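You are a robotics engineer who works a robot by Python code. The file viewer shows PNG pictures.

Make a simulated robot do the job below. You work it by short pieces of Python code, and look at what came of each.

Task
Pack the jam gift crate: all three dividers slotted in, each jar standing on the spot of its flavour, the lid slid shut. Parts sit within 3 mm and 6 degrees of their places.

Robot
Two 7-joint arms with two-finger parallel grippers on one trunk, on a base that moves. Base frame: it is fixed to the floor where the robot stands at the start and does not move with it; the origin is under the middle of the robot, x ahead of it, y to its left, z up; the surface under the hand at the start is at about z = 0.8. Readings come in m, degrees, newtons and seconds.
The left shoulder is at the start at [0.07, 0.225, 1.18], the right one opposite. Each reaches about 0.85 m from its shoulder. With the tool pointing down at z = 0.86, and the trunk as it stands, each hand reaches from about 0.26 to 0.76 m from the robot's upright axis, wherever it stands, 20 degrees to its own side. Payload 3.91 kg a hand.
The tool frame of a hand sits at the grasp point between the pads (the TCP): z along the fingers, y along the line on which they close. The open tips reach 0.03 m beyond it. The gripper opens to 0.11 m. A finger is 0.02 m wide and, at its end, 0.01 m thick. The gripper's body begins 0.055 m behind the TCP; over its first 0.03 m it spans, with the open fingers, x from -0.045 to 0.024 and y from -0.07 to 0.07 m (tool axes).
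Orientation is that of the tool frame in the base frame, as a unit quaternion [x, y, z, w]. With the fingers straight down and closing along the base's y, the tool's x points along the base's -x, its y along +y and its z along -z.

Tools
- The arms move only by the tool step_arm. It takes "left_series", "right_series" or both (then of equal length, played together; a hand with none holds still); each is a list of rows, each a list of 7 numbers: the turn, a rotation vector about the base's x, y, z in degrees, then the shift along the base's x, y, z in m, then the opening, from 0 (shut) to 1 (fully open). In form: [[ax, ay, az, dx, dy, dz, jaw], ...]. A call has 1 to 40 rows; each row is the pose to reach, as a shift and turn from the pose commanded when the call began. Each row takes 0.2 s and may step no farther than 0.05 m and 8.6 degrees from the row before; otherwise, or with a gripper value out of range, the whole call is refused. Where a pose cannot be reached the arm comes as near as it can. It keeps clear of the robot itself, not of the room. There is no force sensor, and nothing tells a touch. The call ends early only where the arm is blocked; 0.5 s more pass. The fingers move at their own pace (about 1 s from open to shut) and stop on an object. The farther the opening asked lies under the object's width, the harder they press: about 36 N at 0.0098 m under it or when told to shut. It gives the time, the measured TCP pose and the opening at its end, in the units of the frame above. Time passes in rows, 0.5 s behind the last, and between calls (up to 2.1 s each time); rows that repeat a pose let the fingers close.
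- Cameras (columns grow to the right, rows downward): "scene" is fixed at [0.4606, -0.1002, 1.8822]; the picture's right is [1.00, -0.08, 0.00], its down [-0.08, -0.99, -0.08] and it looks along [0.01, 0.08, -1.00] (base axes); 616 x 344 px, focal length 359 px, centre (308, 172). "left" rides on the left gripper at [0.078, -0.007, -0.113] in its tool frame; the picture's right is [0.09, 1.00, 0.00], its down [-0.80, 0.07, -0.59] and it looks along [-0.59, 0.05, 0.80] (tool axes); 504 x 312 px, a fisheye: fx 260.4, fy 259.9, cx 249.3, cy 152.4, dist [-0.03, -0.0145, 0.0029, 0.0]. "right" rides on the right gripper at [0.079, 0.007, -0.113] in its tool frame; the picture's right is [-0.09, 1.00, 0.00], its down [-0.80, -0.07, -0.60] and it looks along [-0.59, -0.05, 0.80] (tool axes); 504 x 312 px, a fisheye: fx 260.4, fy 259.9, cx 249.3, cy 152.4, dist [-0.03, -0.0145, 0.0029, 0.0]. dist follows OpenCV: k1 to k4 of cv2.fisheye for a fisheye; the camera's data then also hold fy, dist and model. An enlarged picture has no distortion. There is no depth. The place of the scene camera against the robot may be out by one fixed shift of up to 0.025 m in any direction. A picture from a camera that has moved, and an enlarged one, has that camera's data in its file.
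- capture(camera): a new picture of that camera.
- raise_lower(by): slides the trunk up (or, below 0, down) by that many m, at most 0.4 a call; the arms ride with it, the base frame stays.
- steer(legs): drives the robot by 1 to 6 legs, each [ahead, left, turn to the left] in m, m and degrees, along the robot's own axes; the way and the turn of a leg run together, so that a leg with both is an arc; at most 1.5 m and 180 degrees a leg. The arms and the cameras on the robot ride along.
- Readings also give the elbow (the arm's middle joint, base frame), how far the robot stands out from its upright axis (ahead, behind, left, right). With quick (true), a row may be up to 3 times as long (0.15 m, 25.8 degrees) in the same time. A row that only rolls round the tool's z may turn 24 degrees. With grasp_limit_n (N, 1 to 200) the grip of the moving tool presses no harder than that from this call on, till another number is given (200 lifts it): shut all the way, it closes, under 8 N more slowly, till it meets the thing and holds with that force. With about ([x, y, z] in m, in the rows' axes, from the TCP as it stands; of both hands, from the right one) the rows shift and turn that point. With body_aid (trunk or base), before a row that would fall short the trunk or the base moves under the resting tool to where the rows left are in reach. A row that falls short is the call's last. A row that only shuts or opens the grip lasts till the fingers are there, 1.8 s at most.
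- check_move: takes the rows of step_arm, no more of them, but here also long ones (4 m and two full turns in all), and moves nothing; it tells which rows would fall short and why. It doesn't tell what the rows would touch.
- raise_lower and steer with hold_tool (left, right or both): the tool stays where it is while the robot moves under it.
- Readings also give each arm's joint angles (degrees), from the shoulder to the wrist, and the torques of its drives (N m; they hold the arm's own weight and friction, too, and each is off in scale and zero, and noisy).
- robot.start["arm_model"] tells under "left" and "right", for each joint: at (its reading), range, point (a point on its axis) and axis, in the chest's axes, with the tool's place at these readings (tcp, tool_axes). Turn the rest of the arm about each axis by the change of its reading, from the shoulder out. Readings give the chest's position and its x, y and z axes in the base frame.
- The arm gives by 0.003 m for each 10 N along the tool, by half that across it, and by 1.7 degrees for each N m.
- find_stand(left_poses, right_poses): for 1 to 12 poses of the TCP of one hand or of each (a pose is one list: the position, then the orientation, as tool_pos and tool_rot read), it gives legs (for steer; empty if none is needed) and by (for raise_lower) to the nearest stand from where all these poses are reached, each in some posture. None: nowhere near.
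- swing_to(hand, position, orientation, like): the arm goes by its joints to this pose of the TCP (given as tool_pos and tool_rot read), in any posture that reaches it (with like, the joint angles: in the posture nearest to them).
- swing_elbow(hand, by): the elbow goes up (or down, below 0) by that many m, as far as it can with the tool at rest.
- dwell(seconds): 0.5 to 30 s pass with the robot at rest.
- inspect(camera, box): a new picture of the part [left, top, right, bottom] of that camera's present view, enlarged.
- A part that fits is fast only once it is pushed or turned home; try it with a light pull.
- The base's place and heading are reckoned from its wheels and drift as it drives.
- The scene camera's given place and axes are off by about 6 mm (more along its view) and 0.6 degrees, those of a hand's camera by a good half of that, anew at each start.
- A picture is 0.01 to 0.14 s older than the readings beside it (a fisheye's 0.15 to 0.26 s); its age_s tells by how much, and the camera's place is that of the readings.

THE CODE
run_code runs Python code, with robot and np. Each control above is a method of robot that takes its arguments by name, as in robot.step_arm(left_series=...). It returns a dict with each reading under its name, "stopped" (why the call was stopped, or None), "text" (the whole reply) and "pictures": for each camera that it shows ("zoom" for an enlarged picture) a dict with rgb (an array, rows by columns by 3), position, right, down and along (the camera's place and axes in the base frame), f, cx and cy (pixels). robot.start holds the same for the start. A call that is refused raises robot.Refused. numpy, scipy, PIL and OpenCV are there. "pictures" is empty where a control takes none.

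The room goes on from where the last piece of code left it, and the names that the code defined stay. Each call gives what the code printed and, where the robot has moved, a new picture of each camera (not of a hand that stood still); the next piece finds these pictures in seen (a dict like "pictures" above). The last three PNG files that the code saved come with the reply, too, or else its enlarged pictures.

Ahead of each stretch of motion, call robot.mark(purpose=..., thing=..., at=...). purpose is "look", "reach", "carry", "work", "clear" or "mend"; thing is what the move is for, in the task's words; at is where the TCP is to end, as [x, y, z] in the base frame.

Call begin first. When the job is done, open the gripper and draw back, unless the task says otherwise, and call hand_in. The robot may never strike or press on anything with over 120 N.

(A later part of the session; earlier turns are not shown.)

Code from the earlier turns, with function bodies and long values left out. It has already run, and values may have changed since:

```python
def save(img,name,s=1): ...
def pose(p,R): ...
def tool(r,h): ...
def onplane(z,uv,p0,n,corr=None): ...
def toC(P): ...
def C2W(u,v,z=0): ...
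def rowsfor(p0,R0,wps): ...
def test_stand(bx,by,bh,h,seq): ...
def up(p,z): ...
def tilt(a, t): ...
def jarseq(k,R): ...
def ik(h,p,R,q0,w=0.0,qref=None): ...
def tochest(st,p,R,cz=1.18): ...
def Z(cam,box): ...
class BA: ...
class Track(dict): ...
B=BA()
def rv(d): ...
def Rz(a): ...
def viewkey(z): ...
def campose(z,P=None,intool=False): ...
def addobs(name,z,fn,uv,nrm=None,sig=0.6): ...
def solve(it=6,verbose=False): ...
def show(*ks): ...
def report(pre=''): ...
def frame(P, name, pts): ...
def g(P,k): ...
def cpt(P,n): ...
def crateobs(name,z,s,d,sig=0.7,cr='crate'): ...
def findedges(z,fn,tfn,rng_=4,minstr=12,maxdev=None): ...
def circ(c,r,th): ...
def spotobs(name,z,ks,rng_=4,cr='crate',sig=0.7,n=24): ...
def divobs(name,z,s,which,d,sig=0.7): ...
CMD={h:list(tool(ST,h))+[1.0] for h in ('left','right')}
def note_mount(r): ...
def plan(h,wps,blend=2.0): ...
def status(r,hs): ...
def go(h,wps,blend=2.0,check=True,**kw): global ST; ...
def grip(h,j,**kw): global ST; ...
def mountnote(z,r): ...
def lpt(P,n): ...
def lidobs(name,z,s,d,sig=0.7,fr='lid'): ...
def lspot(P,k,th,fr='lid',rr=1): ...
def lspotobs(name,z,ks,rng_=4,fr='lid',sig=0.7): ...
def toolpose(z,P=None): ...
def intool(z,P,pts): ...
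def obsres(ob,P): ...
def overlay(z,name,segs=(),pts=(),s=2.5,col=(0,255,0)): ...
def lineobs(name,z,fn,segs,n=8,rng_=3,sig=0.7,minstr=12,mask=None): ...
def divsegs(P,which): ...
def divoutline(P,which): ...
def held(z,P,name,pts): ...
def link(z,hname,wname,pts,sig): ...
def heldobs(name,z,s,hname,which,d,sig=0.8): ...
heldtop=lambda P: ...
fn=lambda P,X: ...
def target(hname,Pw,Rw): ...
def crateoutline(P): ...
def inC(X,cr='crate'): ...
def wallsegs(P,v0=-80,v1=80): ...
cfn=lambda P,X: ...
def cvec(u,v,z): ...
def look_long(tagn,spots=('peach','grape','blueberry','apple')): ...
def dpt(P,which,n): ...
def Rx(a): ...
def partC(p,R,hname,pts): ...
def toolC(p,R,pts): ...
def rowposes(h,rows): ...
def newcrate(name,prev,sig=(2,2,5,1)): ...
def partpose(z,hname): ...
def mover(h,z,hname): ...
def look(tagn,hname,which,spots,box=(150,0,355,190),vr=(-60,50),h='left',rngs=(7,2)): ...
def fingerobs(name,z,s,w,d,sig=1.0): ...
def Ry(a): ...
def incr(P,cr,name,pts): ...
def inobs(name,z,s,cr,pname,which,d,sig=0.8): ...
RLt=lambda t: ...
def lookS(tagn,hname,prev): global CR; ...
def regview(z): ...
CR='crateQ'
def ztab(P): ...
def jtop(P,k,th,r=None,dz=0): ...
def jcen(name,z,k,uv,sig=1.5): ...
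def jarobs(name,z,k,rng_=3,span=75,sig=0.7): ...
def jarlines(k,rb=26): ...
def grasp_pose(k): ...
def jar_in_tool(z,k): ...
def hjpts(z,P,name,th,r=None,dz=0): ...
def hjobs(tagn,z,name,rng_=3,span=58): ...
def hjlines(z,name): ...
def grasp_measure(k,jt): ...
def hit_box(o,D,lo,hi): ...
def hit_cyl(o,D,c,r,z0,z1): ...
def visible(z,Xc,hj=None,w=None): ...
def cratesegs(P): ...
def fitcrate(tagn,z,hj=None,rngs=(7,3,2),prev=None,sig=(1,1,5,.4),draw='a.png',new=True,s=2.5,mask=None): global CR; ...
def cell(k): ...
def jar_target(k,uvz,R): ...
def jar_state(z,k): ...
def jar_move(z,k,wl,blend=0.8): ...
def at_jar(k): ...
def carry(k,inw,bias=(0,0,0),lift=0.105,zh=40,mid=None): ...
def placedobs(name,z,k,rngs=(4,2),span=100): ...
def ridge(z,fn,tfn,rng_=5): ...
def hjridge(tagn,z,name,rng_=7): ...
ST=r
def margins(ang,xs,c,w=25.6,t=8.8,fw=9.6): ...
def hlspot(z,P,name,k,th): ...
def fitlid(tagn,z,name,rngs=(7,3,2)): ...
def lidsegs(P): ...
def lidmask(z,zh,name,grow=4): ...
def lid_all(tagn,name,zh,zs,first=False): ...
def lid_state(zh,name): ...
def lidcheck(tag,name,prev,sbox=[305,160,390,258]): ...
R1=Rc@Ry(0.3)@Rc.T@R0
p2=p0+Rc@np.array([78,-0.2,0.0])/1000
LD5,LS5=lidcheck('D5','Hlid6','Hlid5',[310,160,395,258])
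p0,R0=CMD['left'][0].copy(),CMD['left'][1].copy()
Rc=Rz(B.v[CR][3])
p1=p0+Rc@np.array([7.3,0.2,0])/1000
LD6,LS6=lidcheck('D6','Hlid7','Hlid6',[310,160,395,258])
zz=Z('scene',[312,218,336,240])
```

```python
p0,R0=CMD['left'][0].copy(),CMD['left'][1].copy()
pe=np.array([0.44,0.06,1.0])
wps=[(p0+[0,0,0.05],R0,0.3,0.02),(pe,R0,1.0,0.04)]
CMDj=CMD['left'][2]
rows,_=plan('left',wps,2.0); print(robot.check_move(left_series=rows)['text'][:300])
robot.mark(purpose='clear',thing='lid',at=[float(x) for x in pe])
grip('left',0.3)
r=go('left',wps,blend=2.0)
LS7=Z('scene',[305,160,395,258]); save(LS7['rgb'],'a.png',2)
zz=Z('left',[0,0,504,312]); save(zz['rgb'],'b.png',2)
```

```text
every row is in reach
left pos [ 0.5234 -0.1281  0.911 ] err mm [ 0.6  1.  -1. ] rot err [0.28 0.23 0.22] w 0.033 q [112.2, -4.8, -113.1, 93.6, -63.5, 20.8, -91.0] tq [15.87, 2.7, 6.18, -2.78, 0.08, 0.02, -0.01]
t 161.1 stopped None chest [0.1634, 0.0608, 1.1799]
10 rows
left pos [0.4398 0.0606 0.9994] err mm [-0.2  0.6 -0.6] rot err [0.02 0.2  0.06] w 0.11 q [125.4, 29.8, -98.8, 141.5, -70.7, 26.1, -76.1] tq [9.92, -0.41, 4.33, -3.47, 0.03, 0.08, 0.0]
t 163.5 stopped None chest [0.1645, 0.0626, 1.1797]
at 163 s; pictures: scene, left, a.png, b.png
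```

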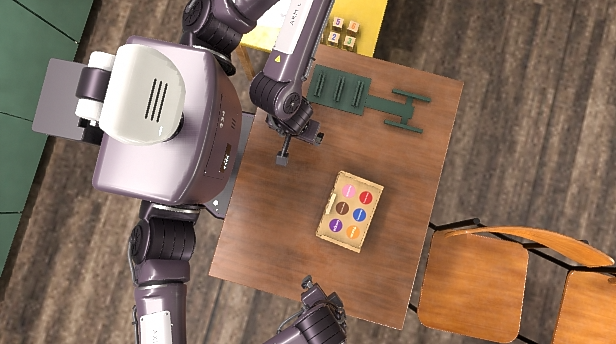

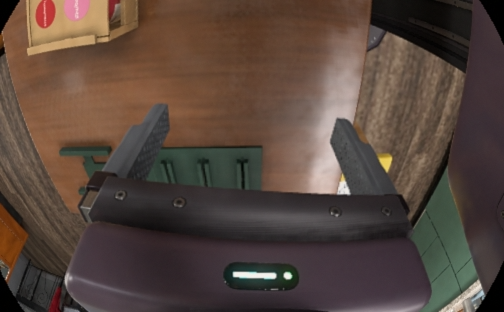

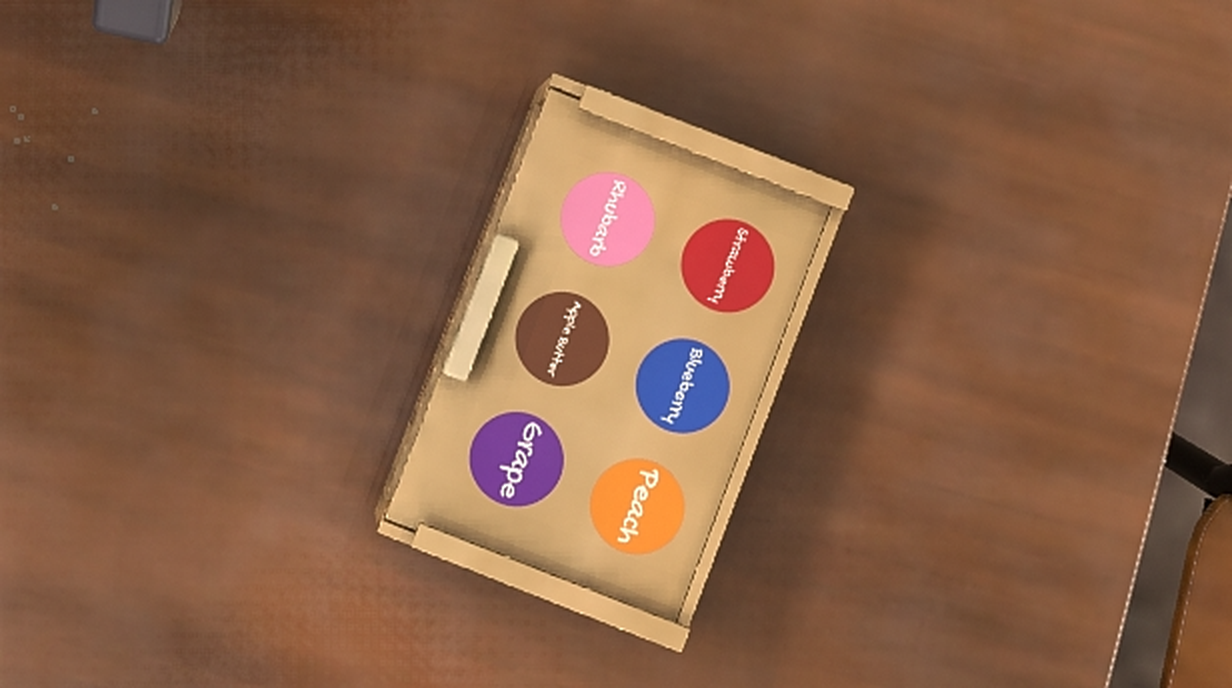

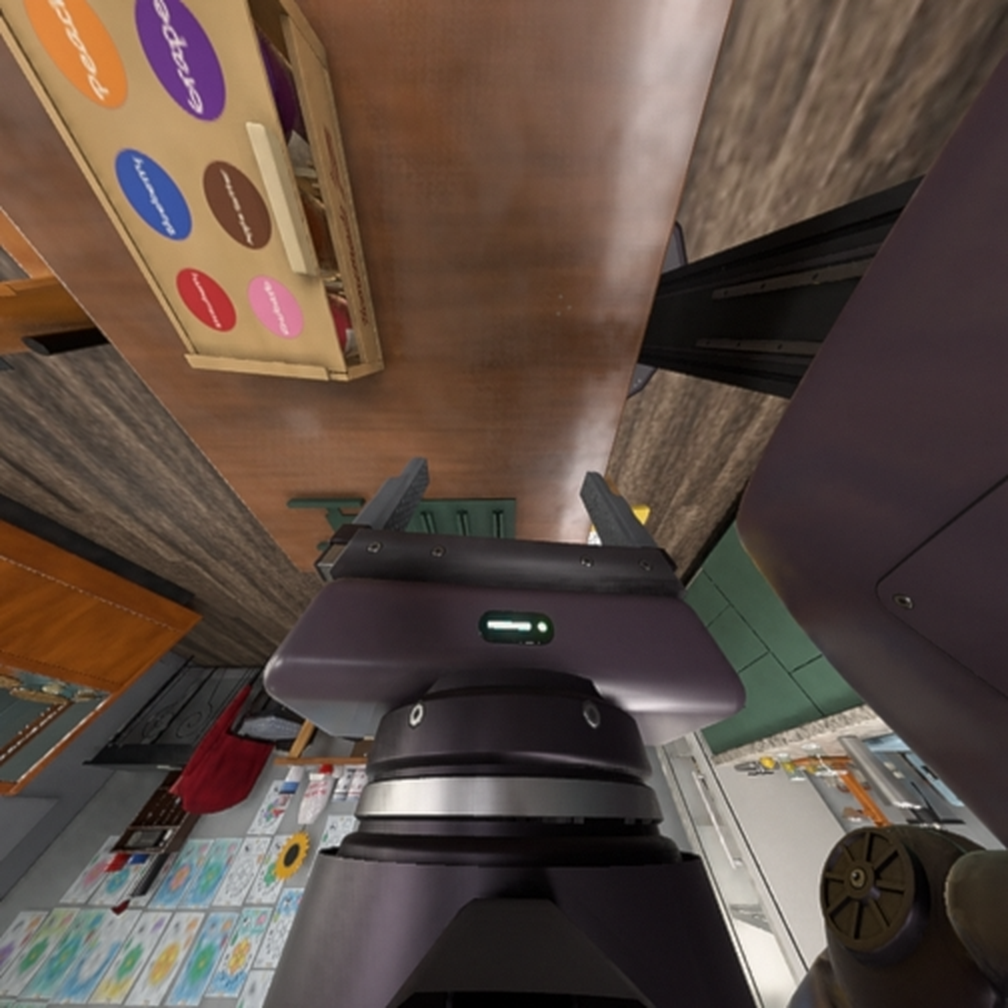

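```python
from PIL import Image
z1=Z('scene',[355,178,390,204]); z2=Z('scene',[342,230,377,256]); z3=Z('scene',[322,166,357,192]); z4=Z('scene',[310,220,345,246])
ims=[Image.fromarray(z['rgb']) for z in (z3,z1,z4,z2)]
w,h=ims[0].size; M=Image.new('RGB',(2*w,2*h))
for i,im in enumerate(ims): M.paste(im,((i%2)*w,(i//2)*h))
M.save('a.png')
s0=robot.start['pictures']['scene']['rgb']; s1=robot.capture(camera='scene')['pictures']['scene']['rgb']
Image.fromarray(np.vstack([s0,s1])).resize((1232,1376),Image.LANCZOS).save('b.png')
zz=Z('left',[10,0,150,65]); save(zz['rgb'],'c.png',2)
print(ST['left_grip_width'],ST['right_grip_width'],ST['left_tool_pos'],ST['right_tool_pos'])
```

```text
0.11 0.1097 [0.4398, 0.0606, 0.9994] [0.4741, -0.361, 0.9854]
at 163 s; pictures: a.png, b.png, c.png
```

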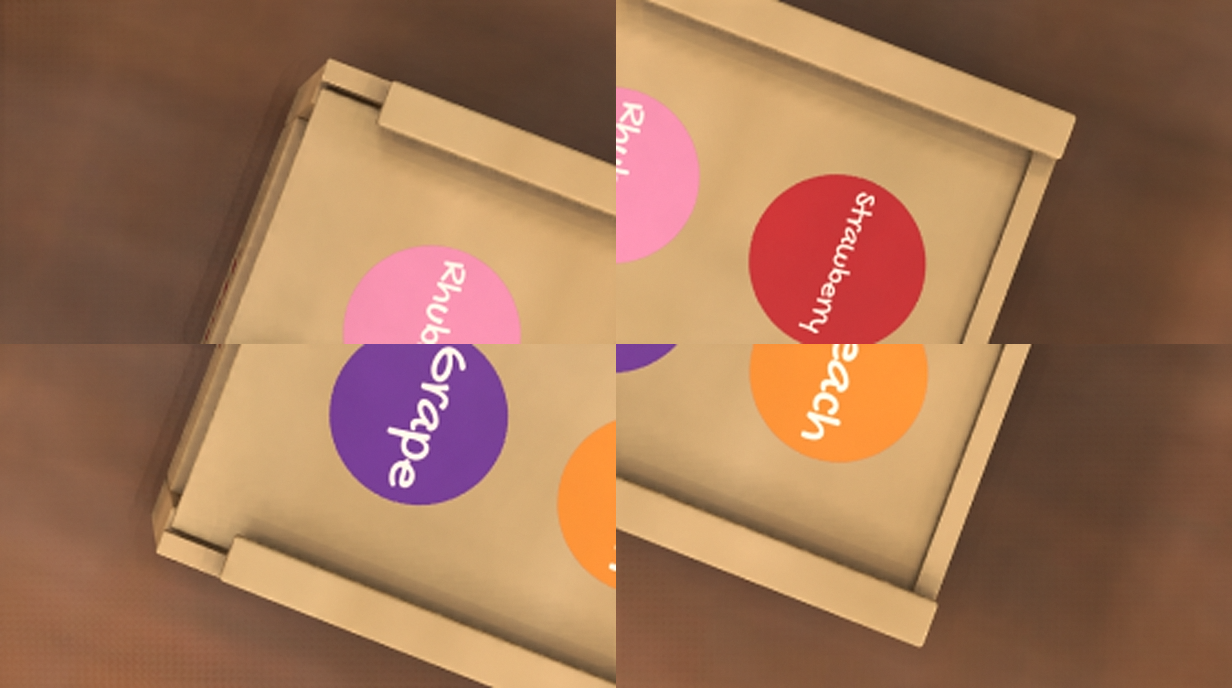

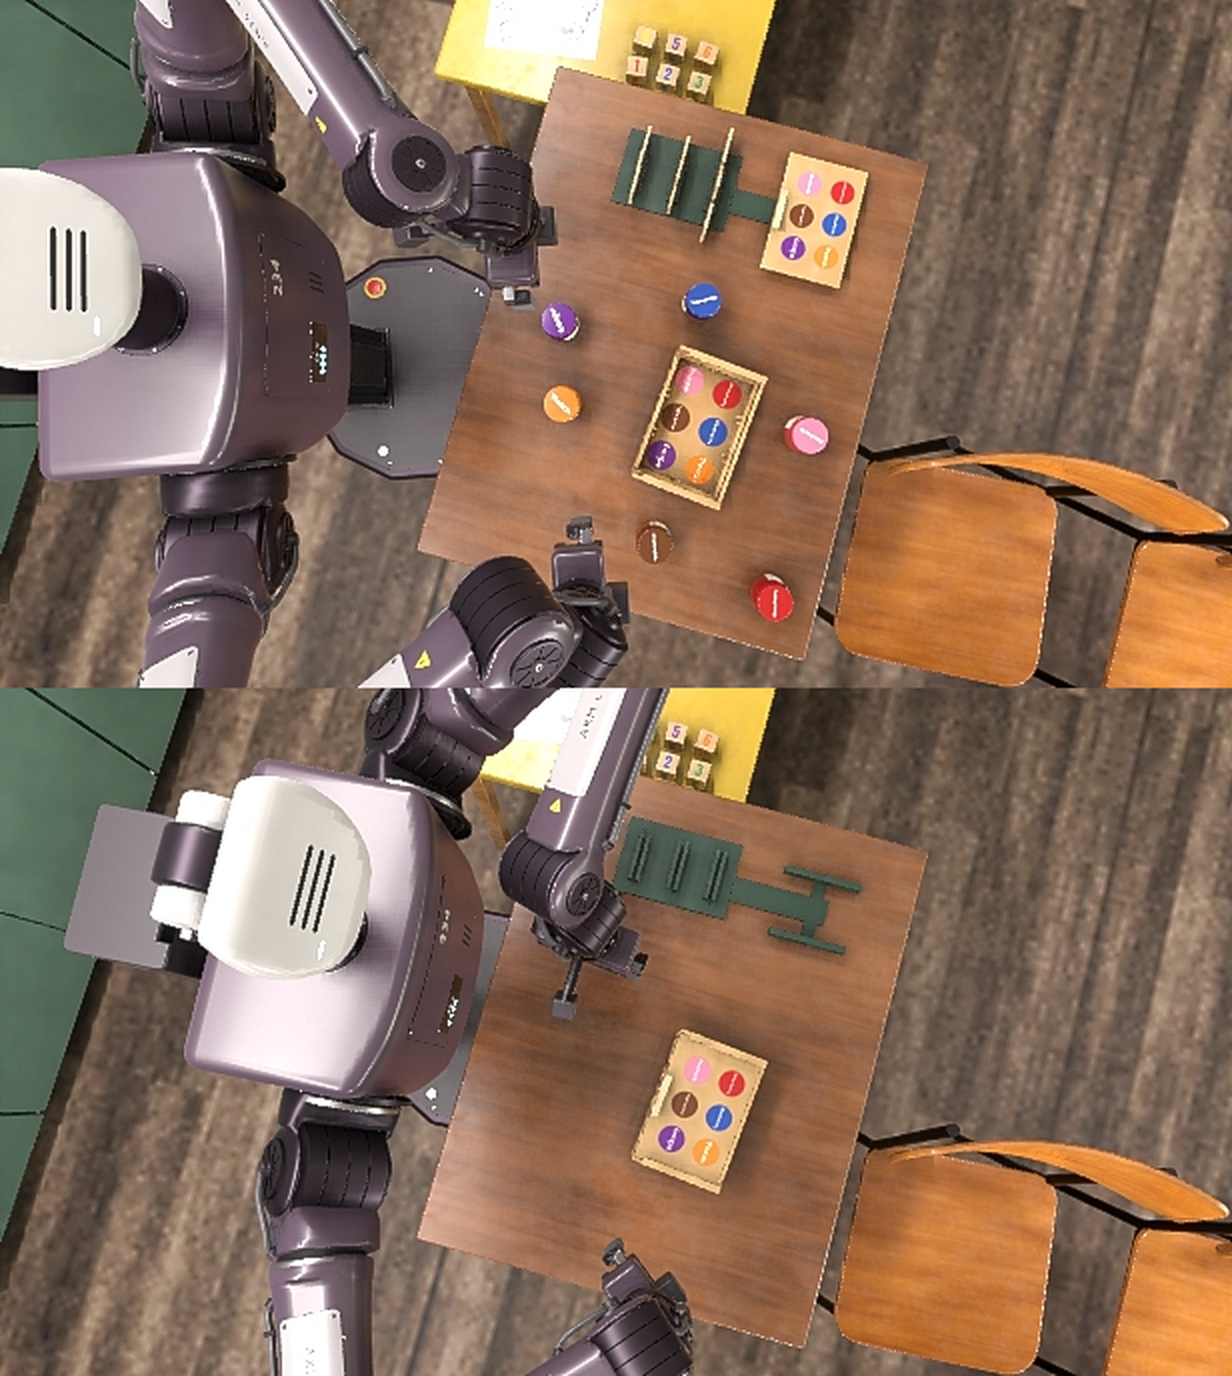

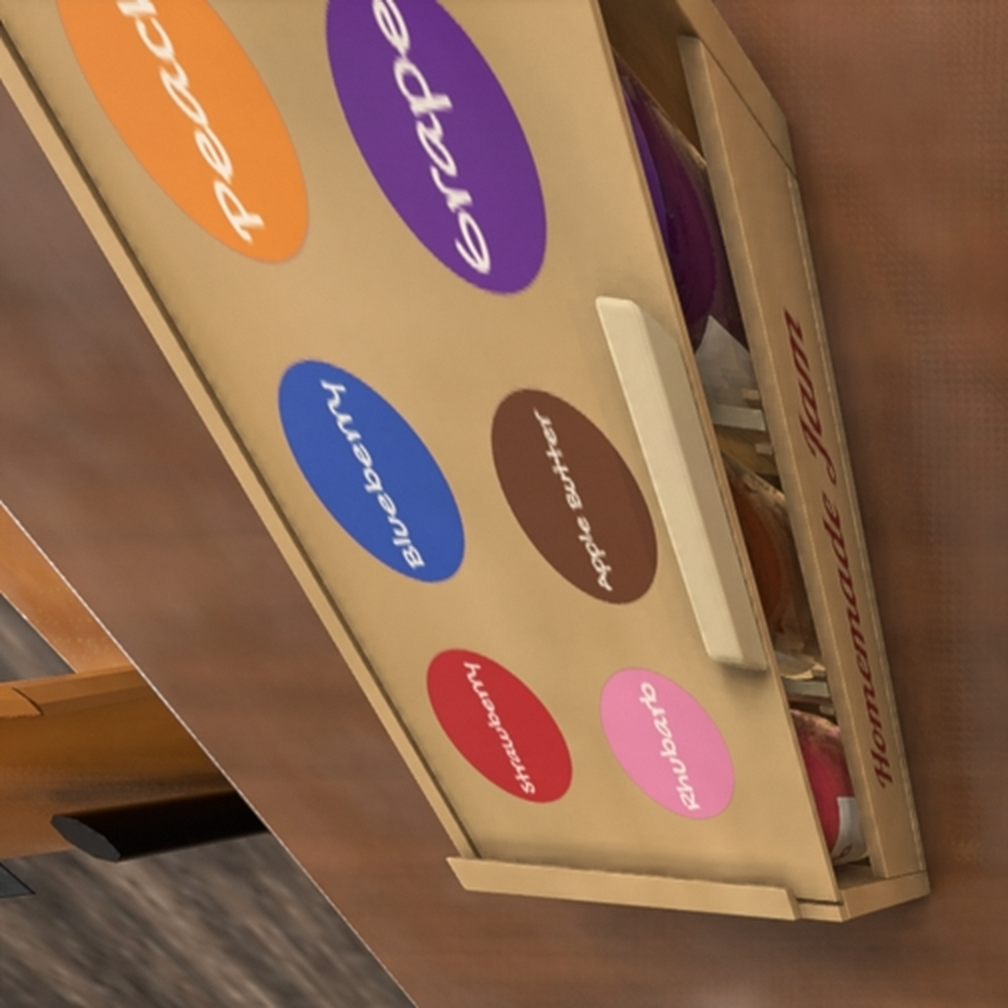

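Request:
hand_in()

```text
Handed in.
```

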